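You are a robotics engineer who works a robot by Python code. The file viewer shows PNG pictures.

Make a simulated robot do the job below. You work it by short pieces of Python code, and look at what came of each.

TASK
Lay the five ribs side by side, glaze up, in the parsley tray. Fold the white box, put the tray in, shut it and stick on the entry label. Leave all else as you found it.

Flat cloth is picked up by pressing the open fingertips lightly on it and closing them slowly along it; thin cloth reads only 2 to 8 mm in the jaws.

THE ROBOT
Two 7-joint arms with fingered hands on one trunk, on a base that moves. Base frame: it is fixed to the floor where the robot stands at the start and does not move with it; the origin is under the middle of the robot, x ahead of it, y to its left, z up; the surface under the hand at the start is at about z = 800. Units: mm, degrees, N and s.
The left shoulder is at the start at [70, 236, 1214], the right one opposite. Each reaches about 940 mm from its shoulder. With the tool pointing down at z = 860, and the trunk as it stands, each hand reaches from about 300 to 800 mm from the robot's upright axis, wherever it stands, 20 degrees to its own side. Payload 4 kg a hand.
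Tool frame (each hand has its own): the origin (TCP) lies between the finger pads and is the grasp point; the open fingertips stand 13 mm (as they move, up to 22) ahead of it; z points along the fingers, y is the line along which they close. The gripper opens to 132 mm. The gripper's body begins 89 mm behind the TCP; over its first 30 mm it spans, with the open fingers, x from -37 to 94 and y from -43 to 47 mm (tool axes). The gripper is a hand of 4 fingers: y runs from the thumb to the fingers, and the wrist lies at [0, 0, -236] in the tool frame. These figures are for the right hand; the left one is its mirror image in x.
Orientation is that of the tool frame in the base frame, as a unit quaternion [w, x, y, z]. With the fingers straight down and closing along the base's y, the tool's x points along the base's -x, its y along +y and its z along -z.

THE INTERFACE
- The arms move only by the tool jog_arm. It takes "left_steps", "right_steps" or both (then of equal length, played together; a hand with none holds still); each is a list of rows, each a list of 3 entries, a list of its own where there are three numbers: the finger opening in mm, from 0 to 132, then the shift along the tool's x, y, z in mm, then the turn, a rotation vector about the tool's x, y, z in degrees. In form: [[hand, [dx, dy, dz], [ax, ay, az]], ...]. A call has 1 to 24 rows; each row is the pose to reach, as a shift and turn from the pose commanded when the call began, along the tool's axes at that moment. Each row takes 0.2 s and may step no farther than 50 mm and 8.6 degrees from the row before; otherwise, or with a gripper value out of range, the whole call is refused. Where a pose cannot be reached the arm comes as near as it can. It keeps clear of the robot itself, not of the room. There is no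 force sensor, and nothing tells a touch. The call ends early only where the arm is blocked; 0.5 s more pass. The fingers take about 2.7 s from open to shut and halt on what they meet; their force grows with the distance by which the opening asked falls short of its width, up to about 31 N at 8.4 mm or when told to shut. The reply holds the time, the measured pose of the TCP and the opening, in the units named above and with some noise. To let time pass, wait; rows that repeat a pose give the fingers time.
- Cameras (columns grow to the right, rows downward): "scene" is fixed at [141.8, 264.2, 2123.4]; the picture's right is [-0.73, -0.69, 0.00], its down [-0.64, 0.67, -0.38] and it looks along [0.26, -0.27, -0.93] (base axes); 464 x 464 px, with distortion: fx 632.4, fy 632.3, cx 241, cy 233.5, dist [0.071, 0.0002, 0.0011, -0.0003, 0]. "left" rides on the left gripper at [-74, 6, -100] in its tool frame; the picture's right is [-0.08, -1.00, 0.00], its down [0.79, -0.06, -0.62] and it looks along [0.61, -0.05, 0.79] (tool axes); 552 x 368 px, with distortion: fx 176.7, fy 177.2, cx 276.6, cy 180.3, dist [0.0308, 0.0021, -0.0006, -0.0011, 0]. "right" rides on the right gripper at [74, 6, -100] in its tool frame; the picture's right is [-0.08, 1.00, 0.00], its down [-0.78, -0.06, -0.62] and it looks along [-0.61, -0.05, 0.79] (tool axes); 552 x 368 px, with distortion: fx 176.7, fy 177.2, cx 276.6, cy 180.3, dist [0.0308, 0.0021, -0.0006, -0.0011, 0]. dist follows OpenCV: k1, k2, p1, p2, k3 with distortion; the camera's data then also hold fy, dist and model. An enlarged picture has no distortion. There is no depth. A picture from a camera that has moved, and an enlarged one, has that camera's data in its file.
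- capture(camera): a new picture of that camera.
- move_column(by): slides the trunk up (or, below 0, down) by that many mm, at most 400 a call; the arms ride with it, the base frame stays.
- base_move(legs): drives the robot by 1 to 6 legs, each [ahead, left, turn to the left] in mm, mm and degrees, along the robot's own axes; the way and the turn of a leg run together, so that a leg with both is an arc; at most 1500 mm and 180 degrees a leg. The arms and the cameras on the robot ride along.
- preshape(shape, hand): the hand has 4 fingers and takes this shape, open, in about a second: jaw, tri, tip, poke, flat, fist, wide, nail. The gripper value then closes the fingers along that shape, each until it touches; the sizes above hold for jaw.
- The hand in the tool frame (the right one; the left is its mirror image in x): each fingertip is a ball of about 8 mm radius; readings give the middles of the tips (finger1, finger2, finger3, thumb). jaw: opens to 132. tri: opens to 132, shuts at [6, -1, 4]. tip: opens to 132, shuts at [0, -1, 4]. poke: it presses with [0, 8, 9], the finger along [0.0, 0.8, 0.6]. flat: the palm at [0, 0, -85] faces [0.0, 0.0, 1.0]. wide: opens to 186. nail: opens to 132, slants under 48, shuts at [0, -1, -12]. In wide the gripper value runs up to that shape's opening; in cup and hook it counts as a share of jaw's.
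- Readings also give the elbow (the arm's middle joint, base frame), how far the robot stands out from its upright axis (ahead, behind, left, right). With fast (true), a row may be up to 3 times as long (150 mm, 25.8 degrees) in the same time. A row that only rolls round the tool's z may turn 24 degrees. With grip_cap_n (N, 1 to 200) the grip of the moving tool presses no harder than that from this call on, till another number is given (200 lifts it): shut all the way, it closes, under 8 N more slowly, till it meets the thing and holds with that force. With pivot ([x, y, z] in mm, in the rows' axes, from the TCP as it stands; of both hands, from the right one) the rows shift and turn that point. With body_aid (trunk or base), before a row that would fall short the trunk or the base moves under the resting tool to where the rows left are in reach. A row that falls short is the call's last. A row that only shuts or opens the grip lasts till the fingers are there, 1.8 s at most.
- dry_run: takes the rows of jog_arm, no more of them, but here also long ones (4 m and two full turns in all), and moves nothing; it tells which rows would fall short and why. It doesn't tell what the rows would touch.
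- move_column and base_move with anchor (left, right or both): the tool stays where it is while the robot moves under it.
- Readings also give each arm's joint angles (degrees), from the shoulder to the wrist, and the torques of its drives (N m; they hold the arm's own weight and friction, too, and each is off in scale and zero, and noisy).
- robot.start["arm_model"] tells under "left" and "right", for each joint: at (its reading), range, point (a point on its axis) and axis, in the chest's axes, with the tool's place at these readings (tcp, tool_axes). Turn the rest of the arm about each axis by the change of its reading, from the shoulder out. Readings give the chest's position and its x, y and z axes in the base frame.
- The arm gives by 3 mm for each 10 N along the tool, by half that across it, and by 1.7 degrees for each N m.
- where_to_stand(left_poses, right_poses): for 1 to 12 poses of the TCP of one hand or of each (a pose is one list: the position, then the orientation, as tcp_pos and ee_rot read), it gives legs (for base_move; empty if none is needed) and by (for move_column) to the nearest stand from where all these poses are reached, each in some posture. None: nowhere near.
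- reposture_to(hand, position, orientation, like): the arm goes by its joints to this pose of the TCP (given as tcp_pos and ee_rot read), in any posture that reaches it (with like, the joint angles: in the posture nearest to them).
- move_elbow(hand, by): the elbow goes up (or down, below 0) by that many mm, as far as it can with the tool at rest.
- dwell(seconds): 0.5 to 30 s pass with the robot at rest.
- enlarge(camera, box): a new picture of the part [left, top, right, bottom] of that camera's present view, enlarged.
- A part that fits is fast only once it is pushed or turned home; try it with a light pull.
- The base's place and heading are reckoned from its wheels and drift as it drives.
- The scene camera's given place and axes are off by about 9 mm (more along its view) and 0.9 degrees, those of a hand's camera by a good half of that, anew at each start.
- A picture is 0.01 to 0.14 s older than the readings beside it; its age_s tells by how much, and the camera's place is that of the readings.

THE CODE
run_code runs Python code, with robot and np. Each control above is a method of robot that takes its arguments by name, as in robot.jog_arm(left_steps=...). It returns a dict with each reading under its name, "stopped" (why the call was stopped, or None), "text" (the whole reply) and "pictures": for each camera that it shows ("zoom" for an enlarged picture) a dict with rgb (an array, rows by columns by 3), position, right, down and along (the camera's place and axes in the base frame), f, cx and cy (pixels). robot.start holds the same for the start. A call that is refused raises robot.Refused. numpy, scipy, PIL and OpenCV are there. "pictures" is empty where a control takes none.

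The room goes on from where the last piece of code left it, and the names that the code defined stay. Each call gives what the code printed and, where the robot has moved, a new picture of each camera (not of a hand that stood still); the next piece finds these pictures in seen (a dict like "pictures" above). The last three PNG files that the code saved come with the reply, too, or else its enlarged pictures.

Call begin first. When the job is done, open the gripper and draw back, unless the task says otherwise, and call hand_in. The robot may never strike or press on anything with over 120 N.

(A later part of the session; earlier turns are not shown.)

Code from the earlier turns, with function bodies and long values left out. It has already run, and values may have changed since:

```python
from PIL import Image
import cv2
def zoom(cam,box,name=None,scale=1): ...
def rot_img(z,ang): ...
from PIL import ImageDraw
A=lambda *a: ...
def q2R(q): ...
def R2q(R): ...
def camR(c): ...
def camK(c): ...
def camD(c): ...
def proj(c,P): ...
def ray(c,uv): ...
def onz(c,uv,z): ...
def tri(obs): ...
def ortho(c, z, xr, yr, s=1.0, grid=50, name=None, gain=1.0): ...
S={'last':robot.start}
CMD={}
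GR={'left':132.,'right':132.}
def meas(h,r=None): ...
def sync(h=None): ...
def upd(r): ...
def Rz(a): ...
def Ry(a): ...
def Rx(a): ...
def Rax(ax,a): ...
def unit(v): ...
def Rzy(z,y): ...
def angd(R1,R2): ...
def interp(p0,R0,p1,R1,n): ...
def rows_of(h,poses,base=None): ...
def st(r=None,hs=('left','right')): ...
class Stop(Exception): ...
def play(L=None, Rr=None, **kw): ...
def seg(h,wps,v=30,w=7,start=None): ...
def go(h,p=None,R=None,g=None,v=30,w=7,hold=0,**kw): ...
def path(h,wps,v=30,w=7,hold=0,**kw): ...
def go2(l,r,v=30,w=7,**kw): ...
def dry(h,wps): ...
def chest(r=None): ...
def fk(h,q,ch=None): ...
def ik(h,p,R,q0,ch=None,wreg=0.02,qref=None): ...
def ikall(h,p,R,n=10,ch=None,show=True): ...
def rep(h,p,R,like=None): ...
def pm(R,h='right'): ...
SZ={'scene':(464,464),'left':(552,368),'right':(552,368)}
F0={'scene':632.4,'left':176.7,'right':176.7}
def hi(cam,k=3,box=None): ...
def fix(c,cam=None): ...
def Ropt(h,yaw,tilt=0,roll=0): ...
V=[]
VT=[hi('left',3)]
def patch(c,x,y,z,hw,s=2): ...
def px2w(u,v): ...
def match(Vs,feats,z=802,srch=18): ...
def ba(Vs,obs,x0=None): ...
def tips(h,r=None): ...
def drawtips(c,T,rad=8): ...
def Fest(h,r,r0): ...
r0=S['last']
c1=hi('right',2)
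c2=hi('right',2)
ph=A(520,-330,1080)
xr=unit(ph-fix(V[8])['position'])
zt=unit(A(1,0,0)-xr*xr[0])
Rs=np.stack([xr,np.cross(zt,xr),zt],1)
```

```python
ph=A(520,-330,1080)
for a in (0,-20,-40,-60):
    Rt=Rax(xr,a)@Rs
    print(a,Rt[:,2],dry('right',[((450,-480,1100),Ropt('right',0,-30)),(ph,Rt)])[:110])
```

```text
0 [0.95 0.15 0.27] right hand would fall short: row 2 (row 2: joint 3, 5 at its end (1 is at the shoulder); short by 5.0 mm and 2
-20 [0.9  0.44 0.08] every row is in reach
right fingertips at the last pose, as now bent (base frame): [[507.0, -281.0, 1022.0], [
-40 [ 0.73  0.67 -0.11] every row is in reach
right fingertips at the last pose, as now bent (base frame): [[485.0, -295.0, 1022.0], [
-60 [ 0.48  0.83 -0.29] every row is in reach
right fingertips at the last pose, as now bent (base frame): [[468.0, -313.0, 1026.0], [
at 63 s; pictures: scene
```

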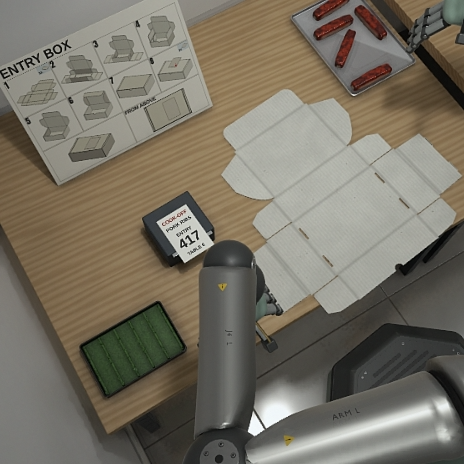

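```python
Rt=Rax(xr,-40)@Rs
path('right',[((450,-480,1100),Ropt('right',0,-30)),(ph,Rt)]); st(hs=['right'])
def planeview(c,o,eu,ev,ur,vr,s=2,grid=20,gain=1.3):
    # picture right = eu, picture down = ev
    W=int((ur[1]-ur[0])*s);H=int((vr[1]-vr[0])*s)
    U,Vv=np.meshgrid(ur[0]+np.arange(W)/s,vr[0]+np.arange(H)/s)
    P=A(o)+U.reshape(-1,1)*A(eu)+Vv.reshape(-1,1)*A(ev)
    uv=np.nan_to_num(proj(c,P),nan=-10).astype(np.float32)
    im=cv2.remap(np.asarray(c['rgb']).astype(np.uint8),uv[:,0].reshape(H,W),uv[:,1].reshape(H,W),cv2.INTER_CUBIC)
    I=Image.fromarray(np.clip(im*gain,0,255).astype(np.uint8));D=ImageDraw.Draw(I,'RGBA')
    if grid:
        for u in np.arange(np.ceil(ur[0]/grid)*grid,ur[1],grid):
            a=(u-ur[0])*s;D.line([(a,0),(a,H)],fill=(0,255,255,110 if u==0 else 45));D.text((a+2,0),str(int(u)),fill=(255,255,0,255))
        for v in np.arange(np.ceil(vr[0]/grid)*grid,vr[1],grid):
            a=(v-vr[0])*s;D.line([(0,a),(W,a)],fill=(0,255,255,110 if v==0 else 45));D.text((2,a),str(int(v)),fill=(255,255,0,255))
    return I
def zat(cam,P,half):
    # one enlarged picture round the point P
    r=robot.capture(camera=cam);upd(r);c=fix(r['pictures'][cam],cam)
    uv=proj(c,P)[0];d=(A(P)-c['position'])@c['along'];hp=half*F0[cam]/d
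    W,H=SZ[cam];hp=float(np.clip(hp,H/12,H/2));wp=hp*W/H
    x0=float(np.clip(uv[0]-wp,0,W-2*wp));y0=float(np.clip(uv[1]-hp,0,H-2*hp))
    return fix(zoom(cam,[x0,y0,x0+2*wp,y0+2*hp]),cam)
def shape(h,s):
    r=upd(robot.preshape(shape=s,hand=h));GR[h]=min(132.,float(r[h+'_opening']));return r
def grip(h,g,cap=None,hold=0):
    kw={} if cap is None else {'grip_cap_n':cap}
    return go(h,g=g,hold=hold,**kw)
def handpic(lbl):
    p,R=meas('right');c=zat('scene',p-R[:,2]*55,125)
    I=planeview(c,p,R[:,1],R[:,2],(-110,115),(-170,35),s=1.7);ImageDraw.Draw(I).text((40,14),lbl,fill=(255,0,0))
    print(lbl,S['last']['right_opening'],A(S['last']['right_fingertips']).ravel())
    return np.array(I)
ims=[]
for sh,gs in (('jaw',(132,70,30,0)),('nail',(70,48,24,0)),('tip',(40,0)),('tri',(0,))):
    shape('right',sh)
    for g in gs:
        grip('right',g,hold=3);ims.append(handpic(f'{sh} {g}'))
for sh in ('poke','flat','fist','wide'):
    shape('right',sh);ims.append(handpic(sh))
ims.append(ims[-1]*0)
Image.fromarray(np.vstack([np.hstack(ims[i:i+4]) for i in (0,4)])).save('a.png')
Image.fromarray(np.vstack([np.hstack(ims[i:i+4]) for i in (8,12)])).save('b.png')
shape('right','jaw');st()
```

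```text
r: p=[ 521.1 -329.5 1081.6] err=[1.1 0.5 1.6] aerr=0.3 z=[ 0.73  0.68 -0.11] y=[-0.61  0.57 -0.55] open=132.2 q=[  72.   33. -124.   90.   39.   -6.  -48.] elb=[ 173. -710. 1313.]
t 68.7 base [-124.8, -263.5, -8.1] chest z 1423.3 stopped None
jaw 132 132.2 [ 23.3  74.8   5.4  -0.6  74.1   5.4 -22.1  74.2   5.1   0.1 -74.5   4.2]
jaw 70 69.0 [ 22.7  42.9   5.1  -0.3  43.    4.6 -23.   42.8   5.4   0.6 -44.1   4. ]
jaw 30 29.7 [ 23.7  22.9   4.9   0.2  23.    5.7 -22.9  22.7   4.9  -0.5 -23.9   3.7]
jaw 0 0.0 [ 23.   -9.6  -1.5   0.   12.8   7.4 -23.2  -8.9  -0.7  -0.1   4.7  -2.1]
nail 70 70.3 [ 23.2 101.2 -10.6  -0.1  41.5   4.4 -22.5 101.6 -11.4  -0.2 -45.2   2.1]
nail 48 48.5 [ 22.9 100.   -9.7  -0.1  32.2 -11.  -22.7 100.4 -10.4   0.1 -34.6 -12.8]
nail 24 24.1 [ 23.4 101.4 -10.1  -0.3  20.2 -10.9 -22.9 100.3 -10.    0.2 -21.8 -12.3]
nail 0 0.0 [ 23.   89.5  -2.3  -0.2   3.9 -11.6 -22.3  90.1  -1.4  -0.5  -6.9 -14.7]
tip 40 41.5 [ 22.8  97.5  -6.8   0.6  27.2   4.6 -23.3 102.  -11.4   0.4 -29.8   2.6]
tip 0 0.1 [ 23.5  90.5  -3.4   0.1   3.9   4.7 -23.3  91.1  -2.6   0.6  -6.    1.9]
tri 0 0.0 [ 23.1 -16.   -5.9  -0.3   8.    5.9 -22.9  89.8  -2.2   0.4  -2.8   0.5]
poke 0.0 [ 22.9   8.1 -29.7  -0.9  10.2 -28.9 -23.4   9.9 -30.    0.8   3.8   4.4]
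flat 126.0 [ 22.8   8.7  12.5  -0.1  28.9  16.6 -22.4   8.9  13.2   0.2  19.9   2. ]
fist 0.0 [  23.1  -39.1  -99.     0.2    0.8    8.2  -22.7  -39.6 -102.4    0.2   -6.9    1.1]
wide 156.5 [ 22.5  78.3   3.5   0.4  82.8   0.9 -22.6  74.3   4.    0.1 -94.   -9.2]
l: p=[331.6  61.3 999.6] err=[ 1.6  1.3 -0.4] aerr=0.3 z=[ 0. -0. -1.] y=[-0.24 -0.97  0.  ] open=132.0 q=[  84.   74. -104.  117.  -72.  -11.   36.] elb=[ 152.  263. 1398.]
r: p=[ 520.2 -329.8 1082.7] err=[0.2 0.2 2.7] aerr=0.3 z=[ 0.73  0.68 -0.11] y=[-0.61  0.57 -0.55] open=131.8 q=[  72.   33. -124.   90.   39.   -6.  -48.] elb=[ 173. -710. 1313.]
t 110.4 base [-124.8, -263.5, -8.1] chest z 1423.3 stopped None
at 110 s; pictures: scene, right, a.png, b.png
```

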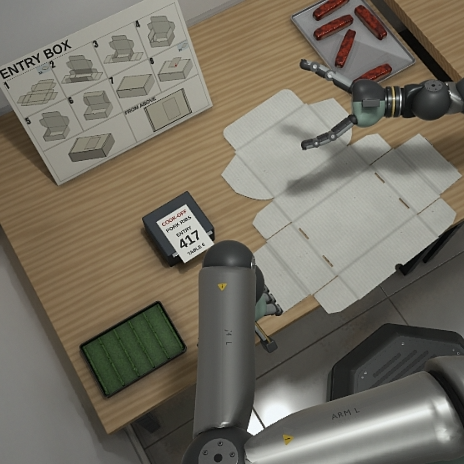

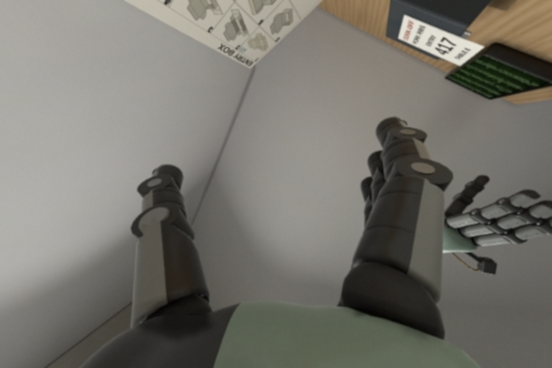

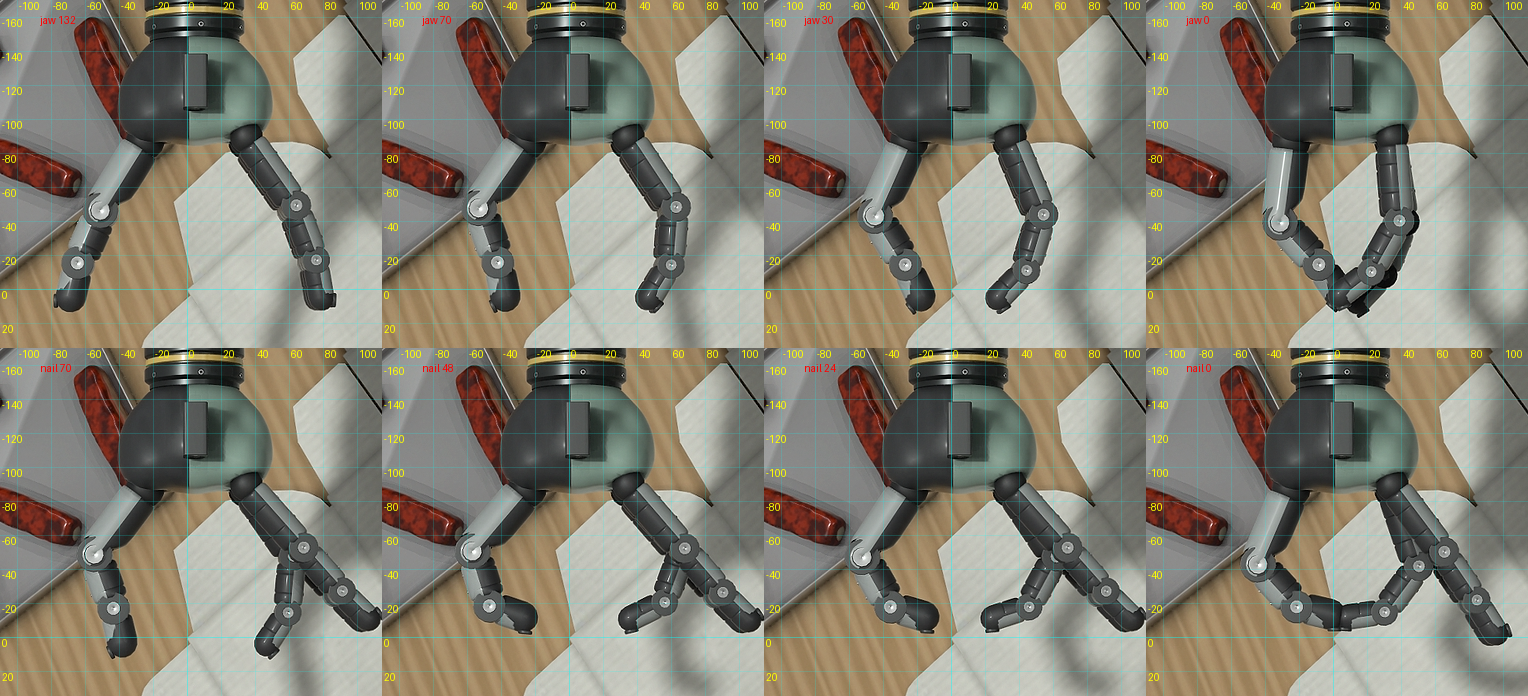

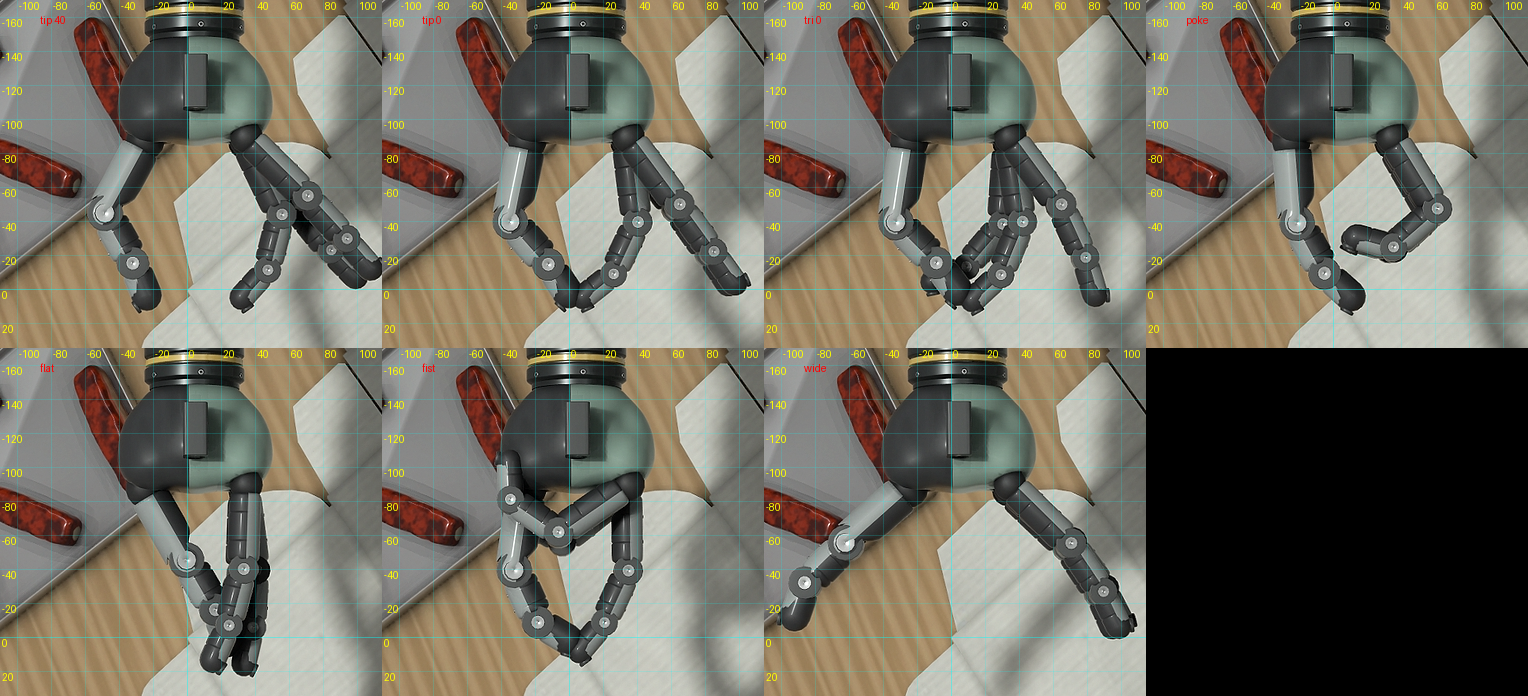

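```python
go('right',(400,-480,1100),Ropt('right',0,0),g=132)
go('left',(420,190,930),Ropt('left',-14,25),hold=2);VT.append(hi('left',4,(130,0,440,260)))
go('left',(440,60,900),Ropt('left',50,0),hold=2);VT.append(hi('left',4,(130,0,440,260)))
go('left',(430,-20,930),Ropt('left',-14,0),hold=2);VT.append(hi('left',4,(130,0,440,260)))
VT[0]=fix(VT[0])
ims=[np.array(ortho(c,822,(390,590),(100,350),3,grid=20,gain=1.5)) for c in (VT[0],VT[1],VT[2],fix(V[8]))]
Image.fromarray(np.vstack([np.hstack(ims[:2]),np.hstack(ims[2:])])).save('a.png')
Image.fromarray(VT[2]['rgb'][::-1,::-1]).save('b.png')
Image.fromarray(VT[3]['rgb'][::-1,::-1]).save('c.png')
```

```text
at 123 s; pictures: scene, right, left, a.png, b.png, c.png
```

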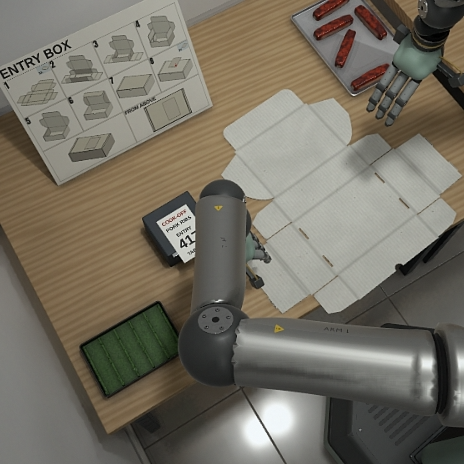

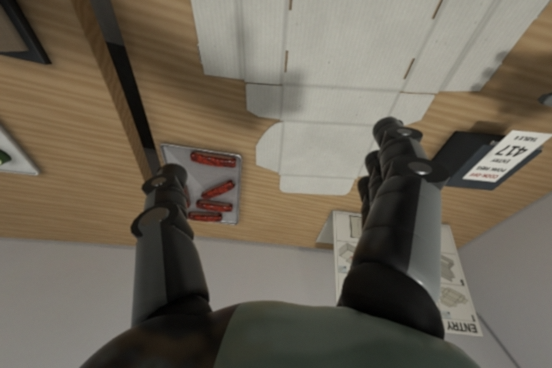

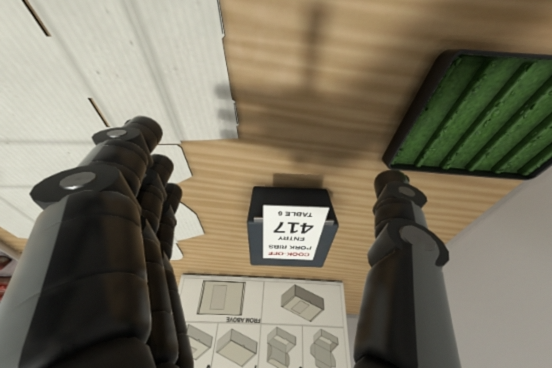

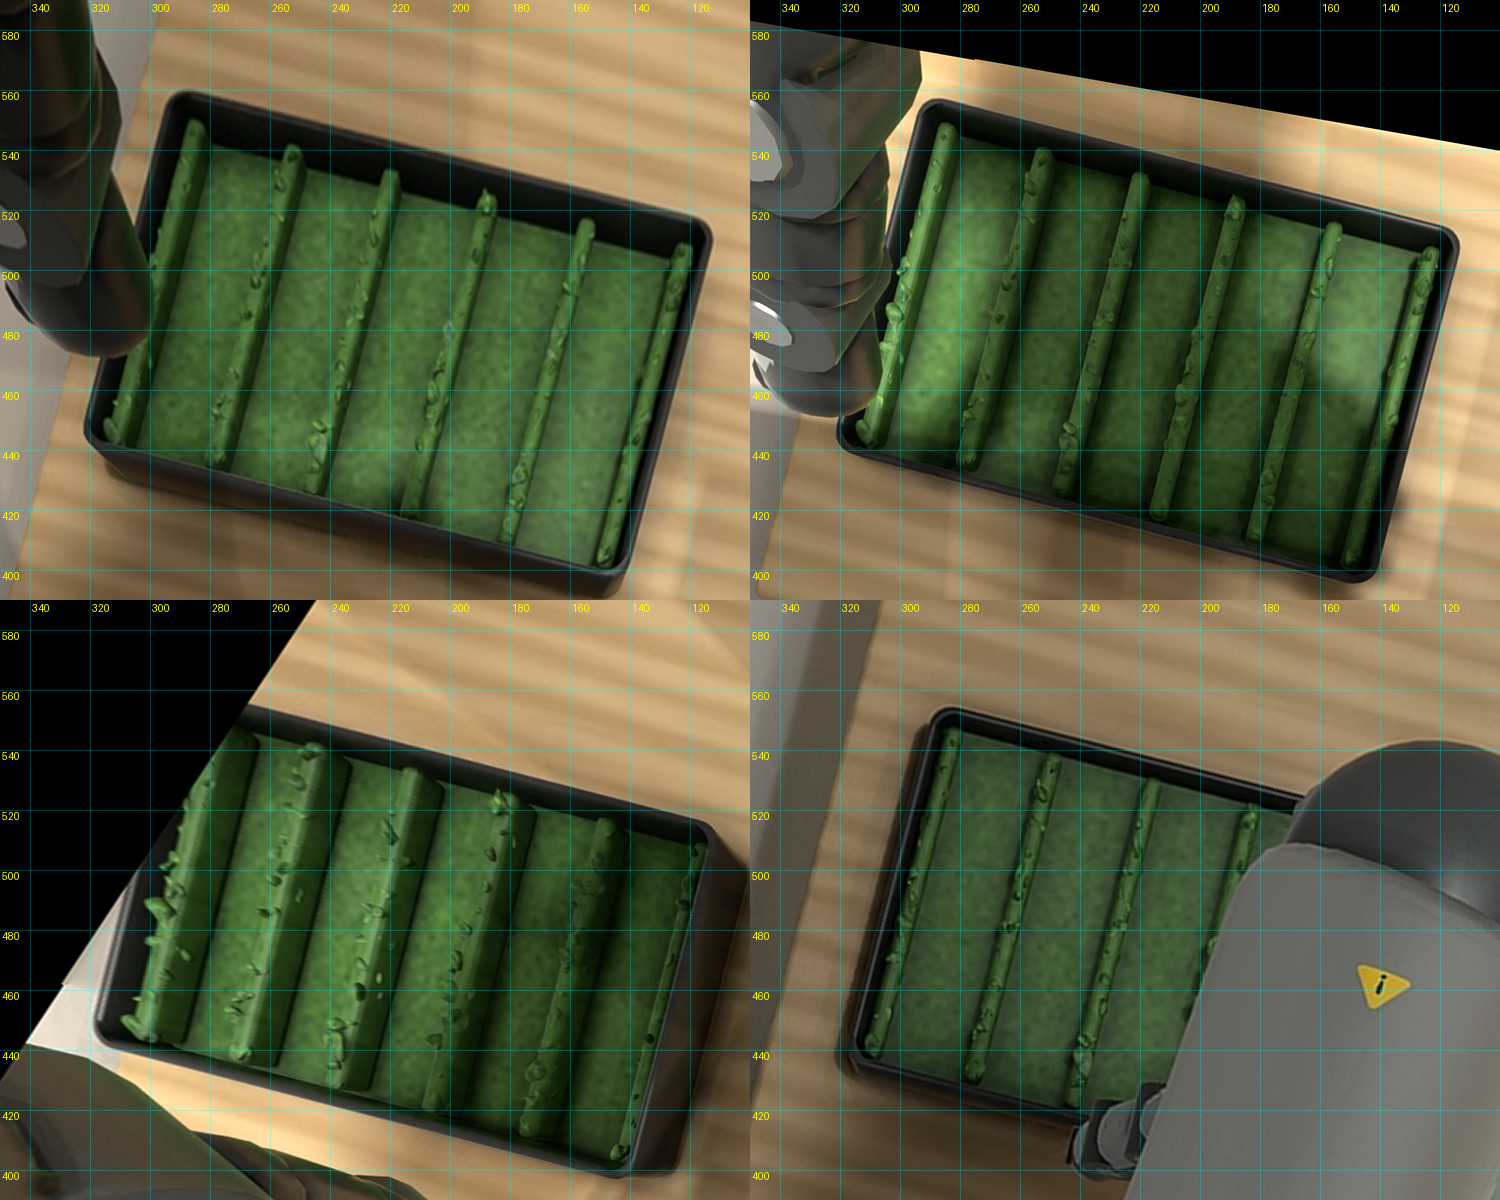

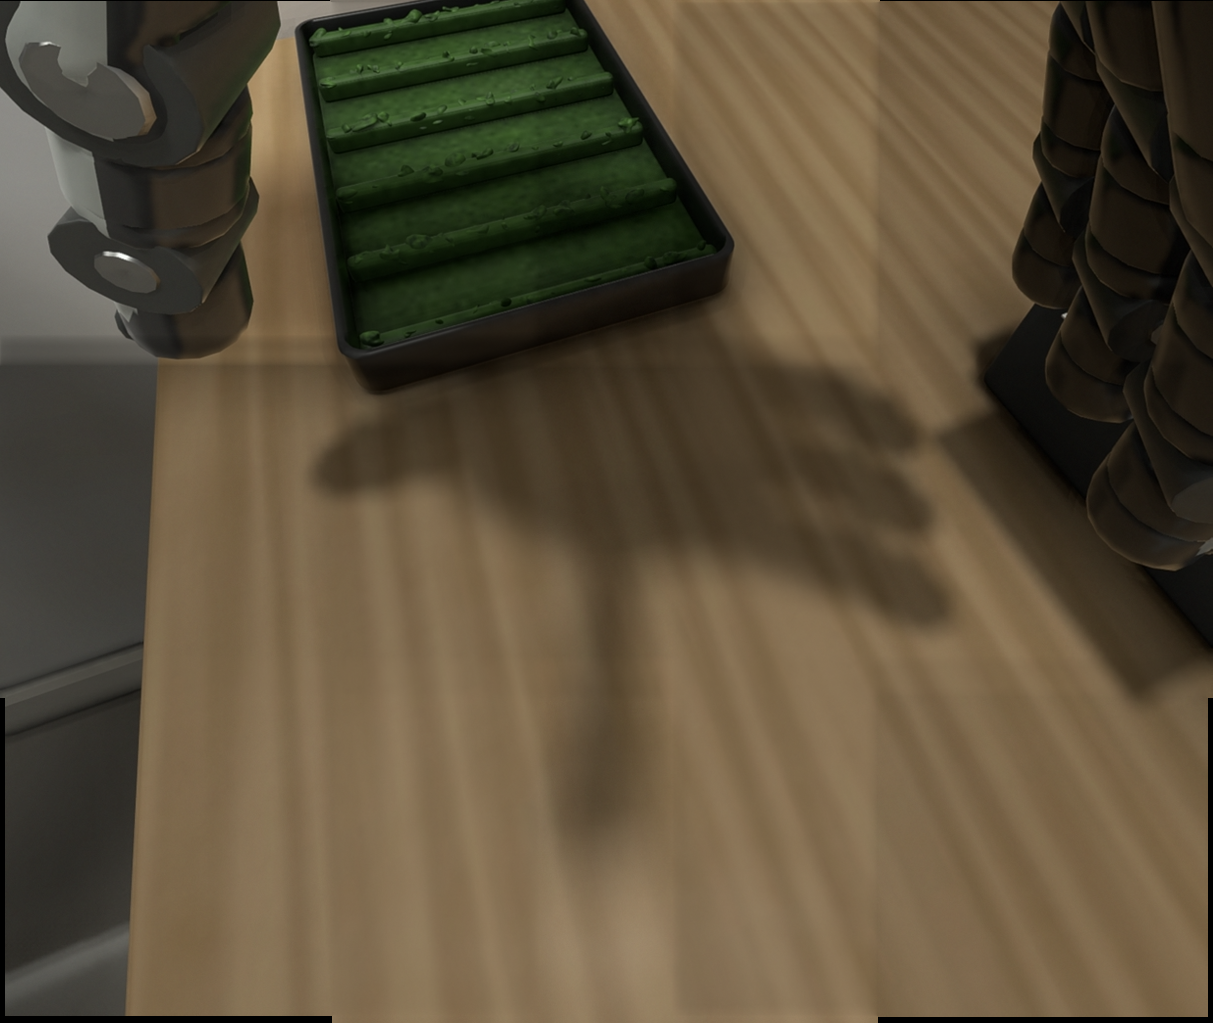

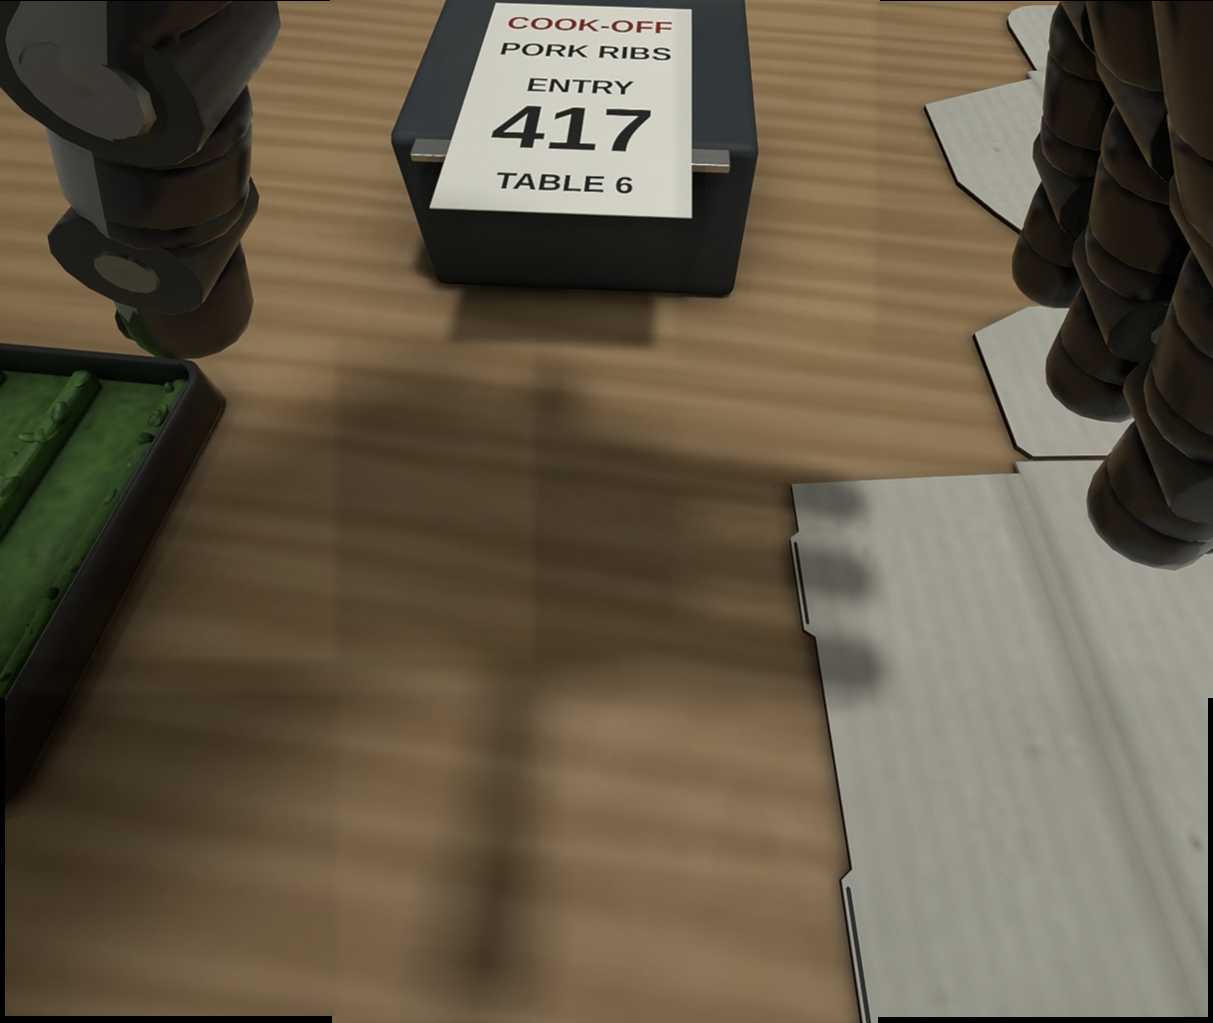

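```python
def drive(x,y,hd):
    bx,by,bh=S['last']['robot x, y, heading'];d=Rz(-bh)[:2,:2]@A(x-bx,y-by)
    legs=[]
    if np.linalg.norm(d)>2: legs.append([float(d[0]),float(d[1]),0.])
    if abs(hd-bh)>0.3: legs.append([0.,0.,float(hd-bh)])
    r=upd(robot.base_move(legs=legs));sync();
    if r['stopped']: print('STOPPED',r['stopped'])
    print('base',r['robot x, y, heading']);return r
go2(((260,20,1080),Ropt('left',-8,0)),((330,-480,1080),Ropt('right',-8,0)))
drive(0,-300,15)
r=upd(robot.move_column(by=-100));sync();st()
print(dry('right',[((600,-660,960),Ropt('right',-14,0)),((640,-690,960),Ropt('right',-14,10)),((785,-745,815),Ropt('right',75,0))]))
```

```text
base [4.6, -300.5, 14.8]
l: p=[245.4 108.7 982.3] err=[0. 0. 0.] aerr=0.0 z=[ 0. -0. -1.] y=[ 0.26 -0.96  0.  ] open=132.0 q=[  95.   77. -105.  138.  -82.   -6.   61.] elb=[  36.  294. 1337.]
r: p=[ 505.2 -323.6  982.8] err=[0. 0. 0.] aerr=0.0 z=[ 0.  0. -1.] y=[-0.26  0.97  0.  ] open=131.9 q=[ 104.   33. -115.  112.  -70.    4.   77.] elb=[ 470. -591. 1395.]
t 130.4 base [4.5, -300.5, 14.8] chest z 1333.7 stopped None
right hand would fall short: row 3 (row 3: joint 3 at its end (1 is at the shoulder); short by 85.0 mm and 36.0 degrees; the last pose is in reach with the trunk moved by -150.0 mm; with body_aid the robot looks for a place from which the rows are in reach)
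right fingertips at the last pose, as now bent (base frame): [[707.0, -747.0, 809.0], [712.0, -725.0, 809.0], [719.0, -703.0, 809.0], [858.0, -764.0, 810.0]]
at 130 s; pictures: scene, right, left
```

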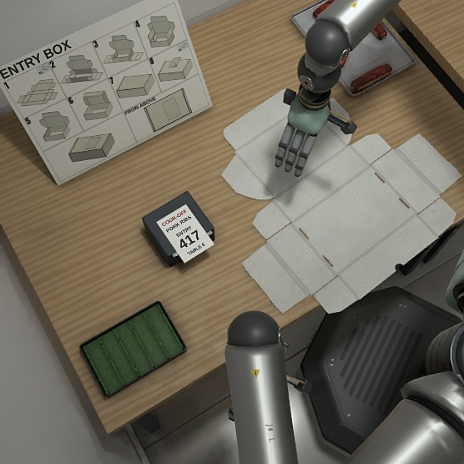

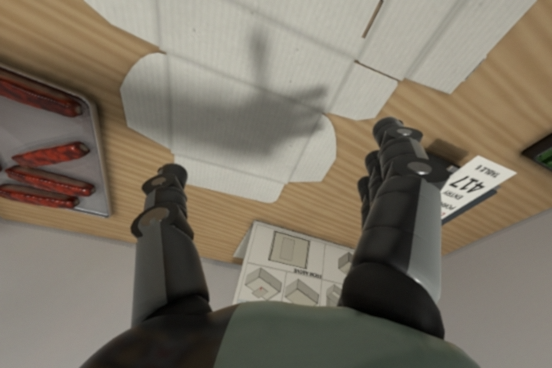

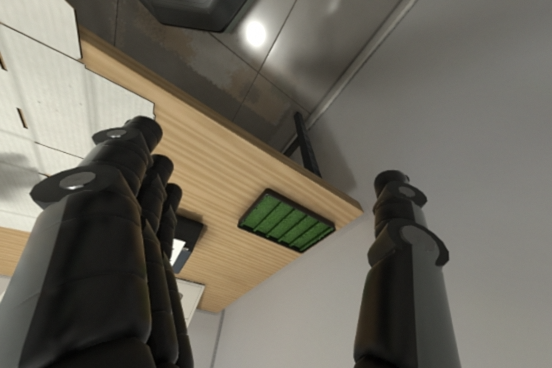

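```python
go('right',(600,-660,940),Ropt('right',-14,15),hold=2);st(hs=['right']);VR=[hi('right',4,(130,0,440,260))]
go('right',(700,-690,930),Ropt('right',-14,10),hold=2);st(hs=['right']);VR.append(hi('right',4,(130,0,440,260)))
go('right',(680,-610,900),Ropt('right',-70,0),hold=2);st(hs=['right']);VR.append(hi('right',3,(60,0,490,260)))
ims=[np.array(ortho(c,824,(500,850),(-830,-570),2,grid=20,gain=1.3)) for c in VR]
Image.fromarray(np.hstack(ims)).save('a.png')
Image.fromarray(VR[2]['rgb'][::-1,::-1]).save('b.png')
Image.fromarray(VR[0]['rgb'][::-1,::-1]).save('c.png')
```

```text
r: p=[ 599.3 -657.9  939.4] err=[-0.7  2.1 -0.6] aerr=0.3 z=[-0.25  0.07 -0.97] y=[0.24 0.97 0.  ] open=131.9 q=[ 102.   56. -130.   70.  -75.   26.   41.] elb=[ 411. -724. 1354.]
t 134.3 base [4.5, -300.5, 14.8] chest z 1332.6 stopped None
r: p=[ 699.9 -689.   929.4] err=[-0.1  1.  -0.6] aerr=0.6 z=[-0.18  0.04 -0.98] y=[ 0.25  0.97 -0.01] open=131.9 q=[  90.   36. -144.   30.  -68.   50.   29.] elb=[ 465. -615. 1306.]
t 136.4 base [4.5, -300.4, 14.8] chest z 1332.7 stopped None
r: p=[ 679.2 -610.8  898.6] err=[-0.8 -0.8 -1.4] aerr=0.4 z=[-0.   -0.01 -1.  ] y=[ 0.94  0.34 -0.  ] open=131.9 q=[  86.   53. -107.   67.  -70.    5.  100.] elb=[ 426. -700. 1305.]
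t 139.3 base [4.5, -300.5, 14.8] chest z 1332.7 stopped None
at 139 s; pictures: scene, right, a.png, b.png, c.png
```

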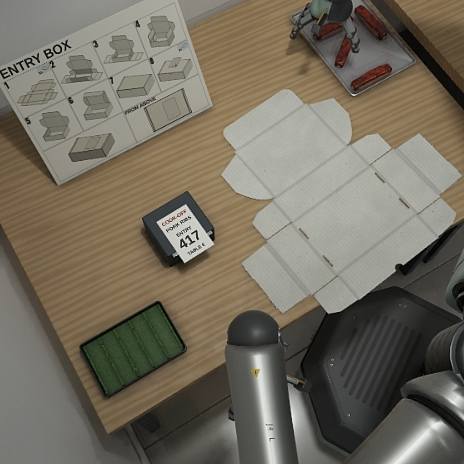

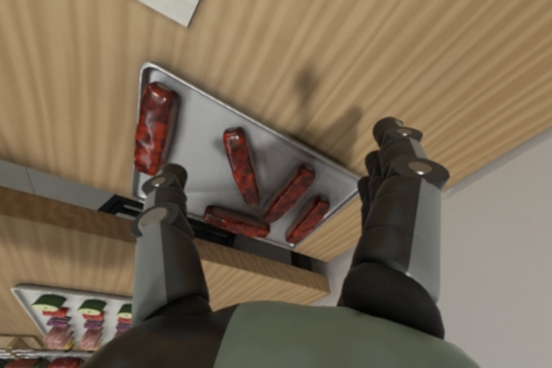

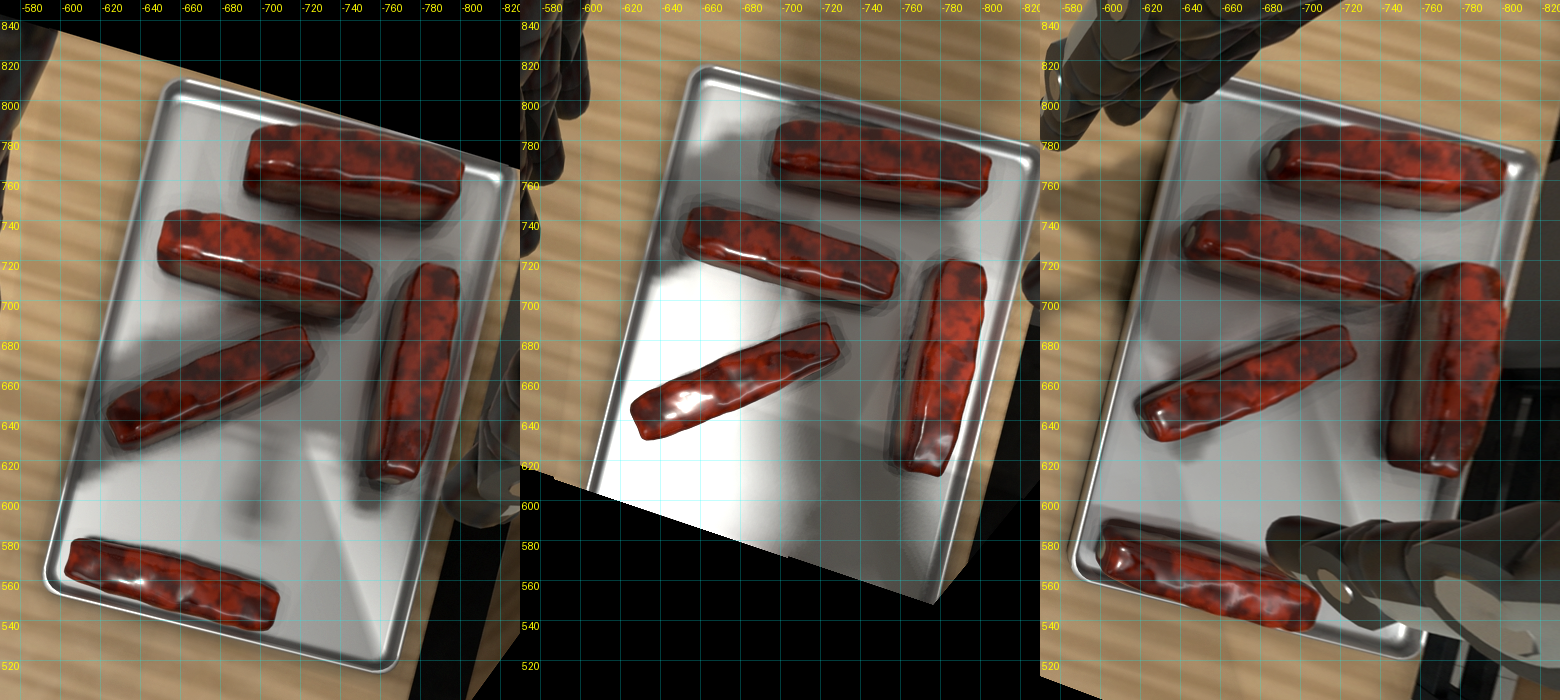

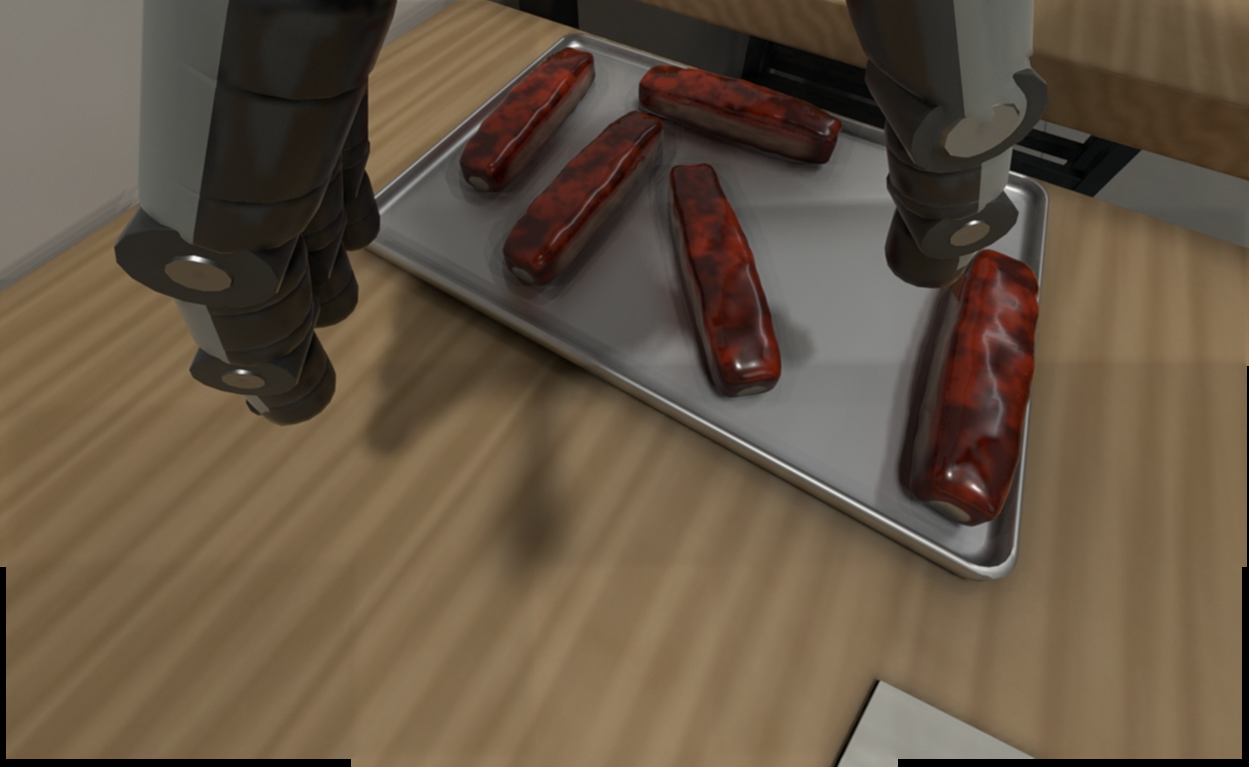

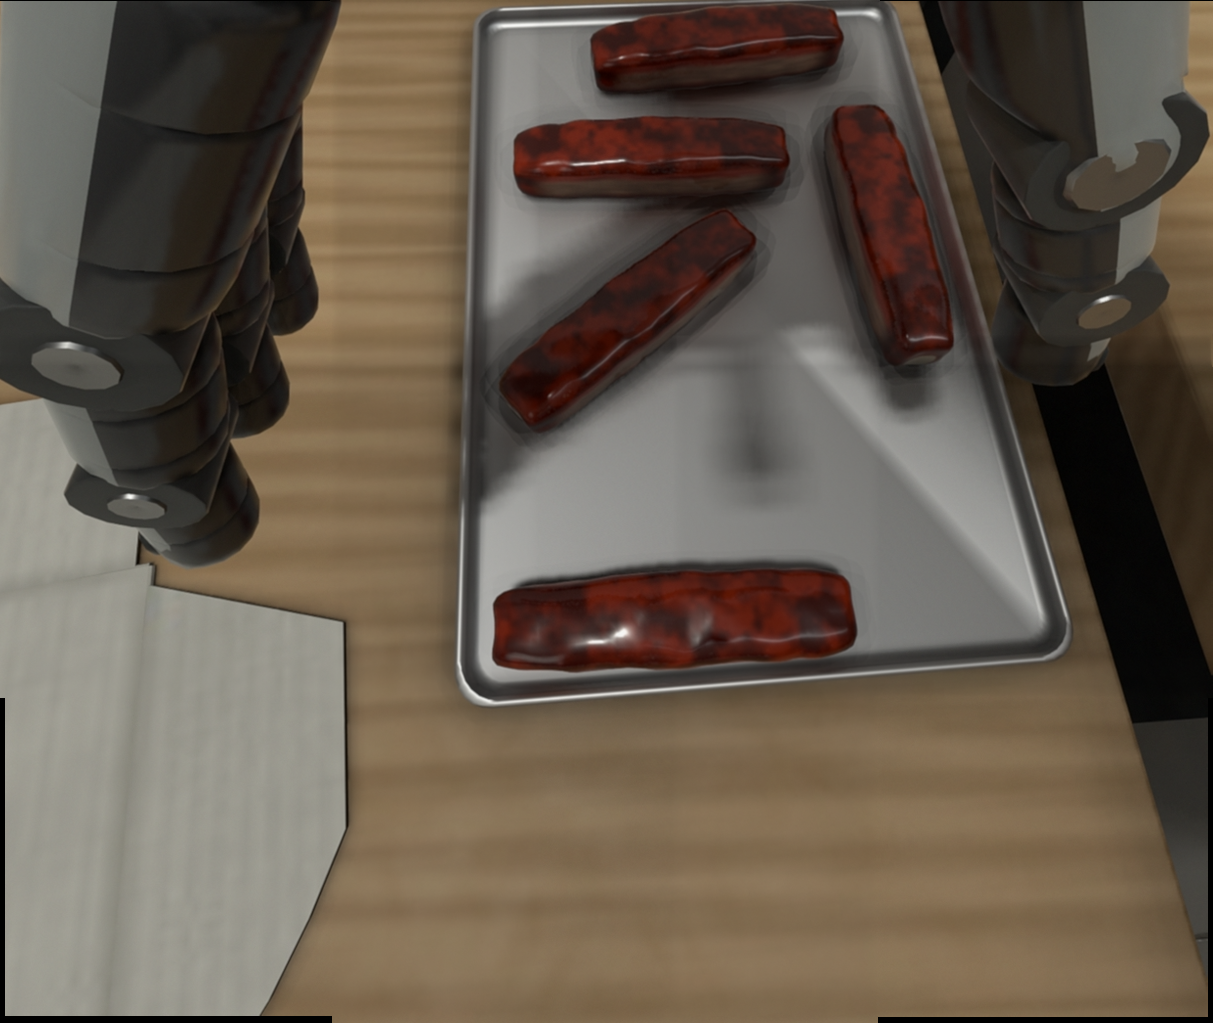

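```python
def touch(h,d,step=1.5,maxd=30,Fth=4,verbose=True):
    d=unit(d);p0=CMD[h][0].copy();r0=go(h,p0,hold=1);s=0
    while s<maxd:
        s+=step;r=go(h,p0+d*s);F=Fest(h,r,r0);p=meas(h)[0]
        if verbose: print(round(s,1),p,'lag',round(float((CMD[h][0]-p)@d),1),F)
        if -F@d>Fth: return p
    return None
go('right',(720,-565,880),Ropt('right',-100,0),g=24)
go('right',(720,-565,822),hold=2)
touch('right',(0,0,-1));print(S['last']['right_fingertips'])
go('right',(720,-565,880))
go('right',(660.5,-678,870),Ropt('right',-67.3,0),g=46,hold=3)
st(hs=['right'])
c=hi('right',3,(140,20,410,260))
ortho(c,824,(600,720),(-750,-600),4,grid=10,name='a.png')
Image.fromarray(c['rgb'][::-1,::-1]).save('b.png')
```

```text
1.5 [ 719.2 -564.3  819. ] lag -1.5 [-1.29 -0.28  1.53]
3.0 [ 720.9 -564.4  817.3] lag -1.7 [-1.09 -0.04  2.56]
4.5 [ 719.9 -563.8  816.6] lag -0.9 [-0.96 -0.17  2.74]
6.0 [ 720.2 -563.9  815.5] lag -0.5 [-0.87  0.66  2.11]
7.5 [ 720.3 -563.9  814.5] lag 0.0 [-0.74 -1.02  5.34]
[[22.6, 20.1, 5.6], [-0.5, 19.9, 5.1], [-23.0, 19.5, 5.7], [-0.5, -20.8, 3.8]]
r: p=[ 661.7 -676.6  868.8] err=[ 1.2  1.4 -1.2] aerr=0.2 z=[-0. -0. -1.] y=[ 0.92  0.38 -0.  ] open=46.1 q=[  82.   58. -108.   64.  -66.    7.   91.] elb=[ 402. -728. 1295.]
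t 148.3 base [4.5, -300.4, 14.8] chest z 1335.2 stopped None
at 148 s; pictures: scene, right, a.png, b.png
```

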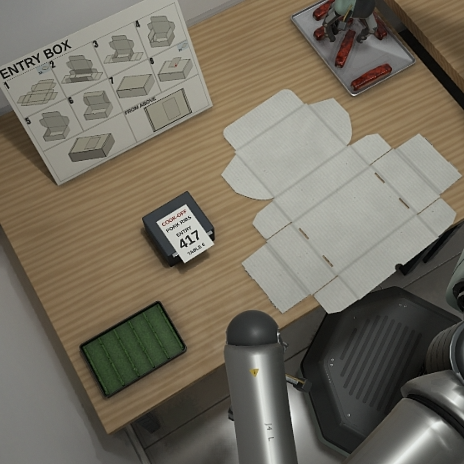

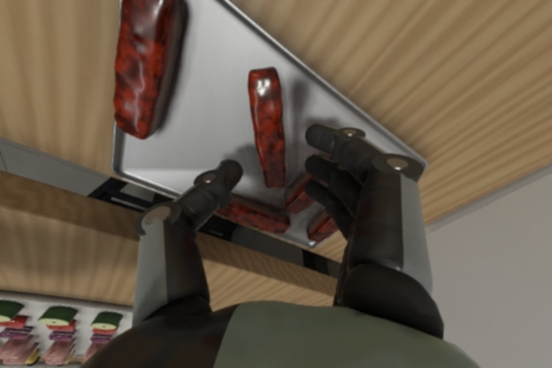

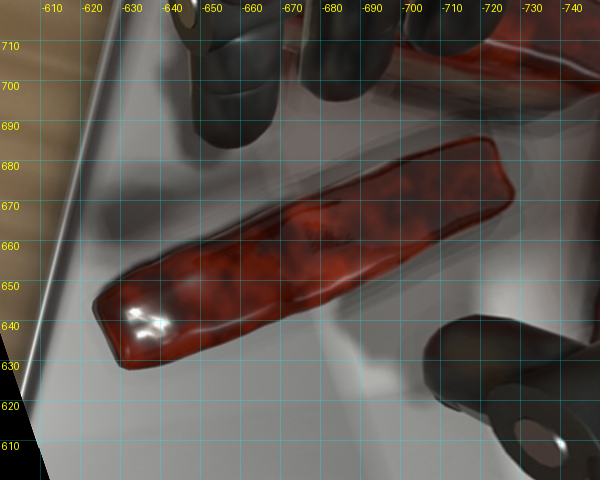

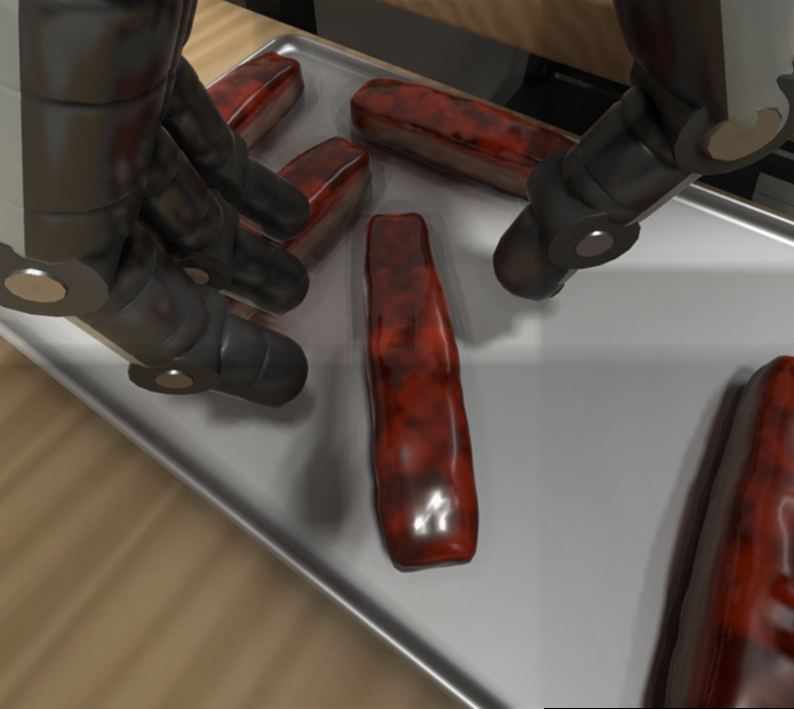

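```python
def fine(h,p,R=None,n=2,tol=0.7):
    # correct the command so that the measured place is p (free air only)
    p=A(p)
    for i in range(n):
        m=np.mean([meas(h,upd(robot.dwell(seconds=0.5)))[0] for _ in range(2)],0);e=p-m
        if np.linalg.norm(e)<tol: break
        go(h,CMD[h][0]+e,R)
    return meas(h)[0]
def pick(x,y,yaw,z=822,g=40,cap=7):
    R=Ropt('right',yaw,0)
    go('right',(x,y,850),R,g=g);go('right',(x,y,z+2),v=8);go('right',(x,y,z));print(fine('right',(x,y,z)))
    grip('right',0,cap=cap,hold=4);print('open',S['last']['right_opening'],S['last']['right_fingertips'],meas('right')[0])
    go('right',CMD['right'][0]+A(0,0,40),v=8);print('open',S['last']['right_opening'])
pick(658.5,-676,-67.3)
go('right',(640,-640,930));st(hs=['right'])
c=hi('right',3,(140,20,410,260));Image.fromarray(c['rgb'][::-1,::-1]).save('b.png')
```

```text
[ 659.3 -677.1  822.9]
open 24.2 [[22.6, 19.2, 4.9], [0.2, 19.4, 5.1], [-23.1, 18.7, 5.5], [-0.4, -22.5, 2.4]] [ 659.4 -677.   823. ]
open 23.8
r: p=[ 638.3 -637.1  928.4] err=[-1.7  2.9 -1.6] aerr=0.1 z=[ 0.  0. -1.] y=[0.92 0.38 0.  ] open=23.8 q=[  92.   63. -110.   80.  -72.    4.  100.] elb=[ 386. -744. 1328.]
t 158.1 base [4.5, -300.4, 14.8] chest z 1331.7 stopped None
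at 158 s; pictures: scene, right, b.png
```

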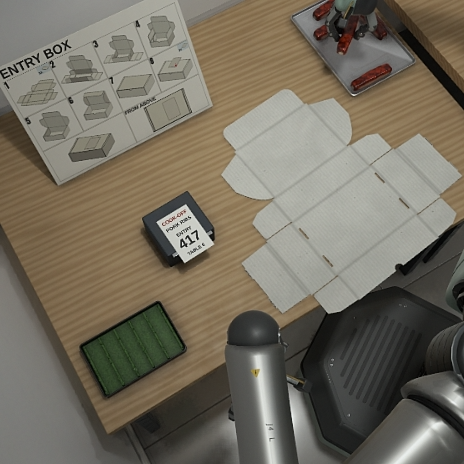

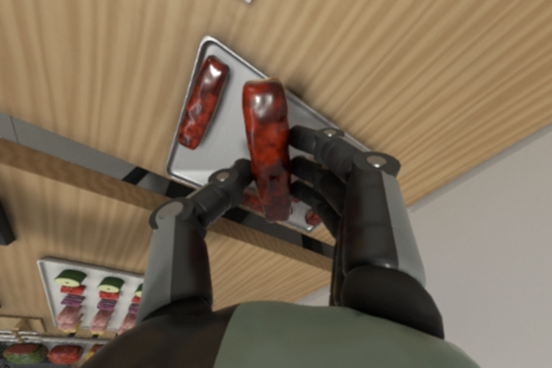

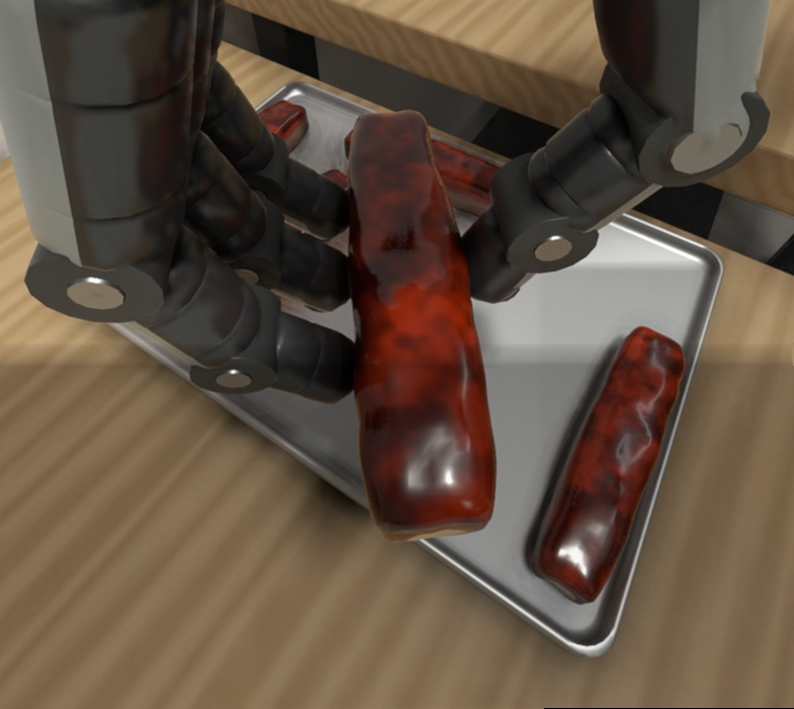

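```python
go('right',(560,-400,980),Ropt('right',-70,0))
drive(4.5,-300.4,75);st()
print(dry('right',[((478,218,900),Ropt('right',-14.5,0)),((478,218,826),None),((495,283,826),None)]))
```

```text
base [7.3, -297.1, 74.6]
l: p=[-226.7  113.   981.7] err=[0. 0. 0.] aerr=0.0 z=[-0. -0. -1.] y=[ 0.97 -0.26 -0.  ] open=132.0 q=[  97.   77. -106.  138.  -82.   -6.   61.] elb=[-493.   24. 1338.]
r: p=[370.1 129.4 978.9] err=[0. 0. 0.] aerr=0.0 z=[-0. -0. -1.] y=[ 0.18  0.98 -0.  ] open=24.1 q=[ 103.   43. -115.  106.  -72.    5.  146.] elb=[ 532.  -91. 1382.]
t 164.0 base [7.3, -297.1, 74.6] chest z 1333.4 stopped None
every row is in reach
right fingertips at the last pose, as now bent (base frame): [[477.0, 307.0, 822.0], [499.0, 301.0, 822.0], [521.0, 294.0, 822.0], [489.0, 261.0, 824.0]]
at 164 s; pictures: scene, right, left
```

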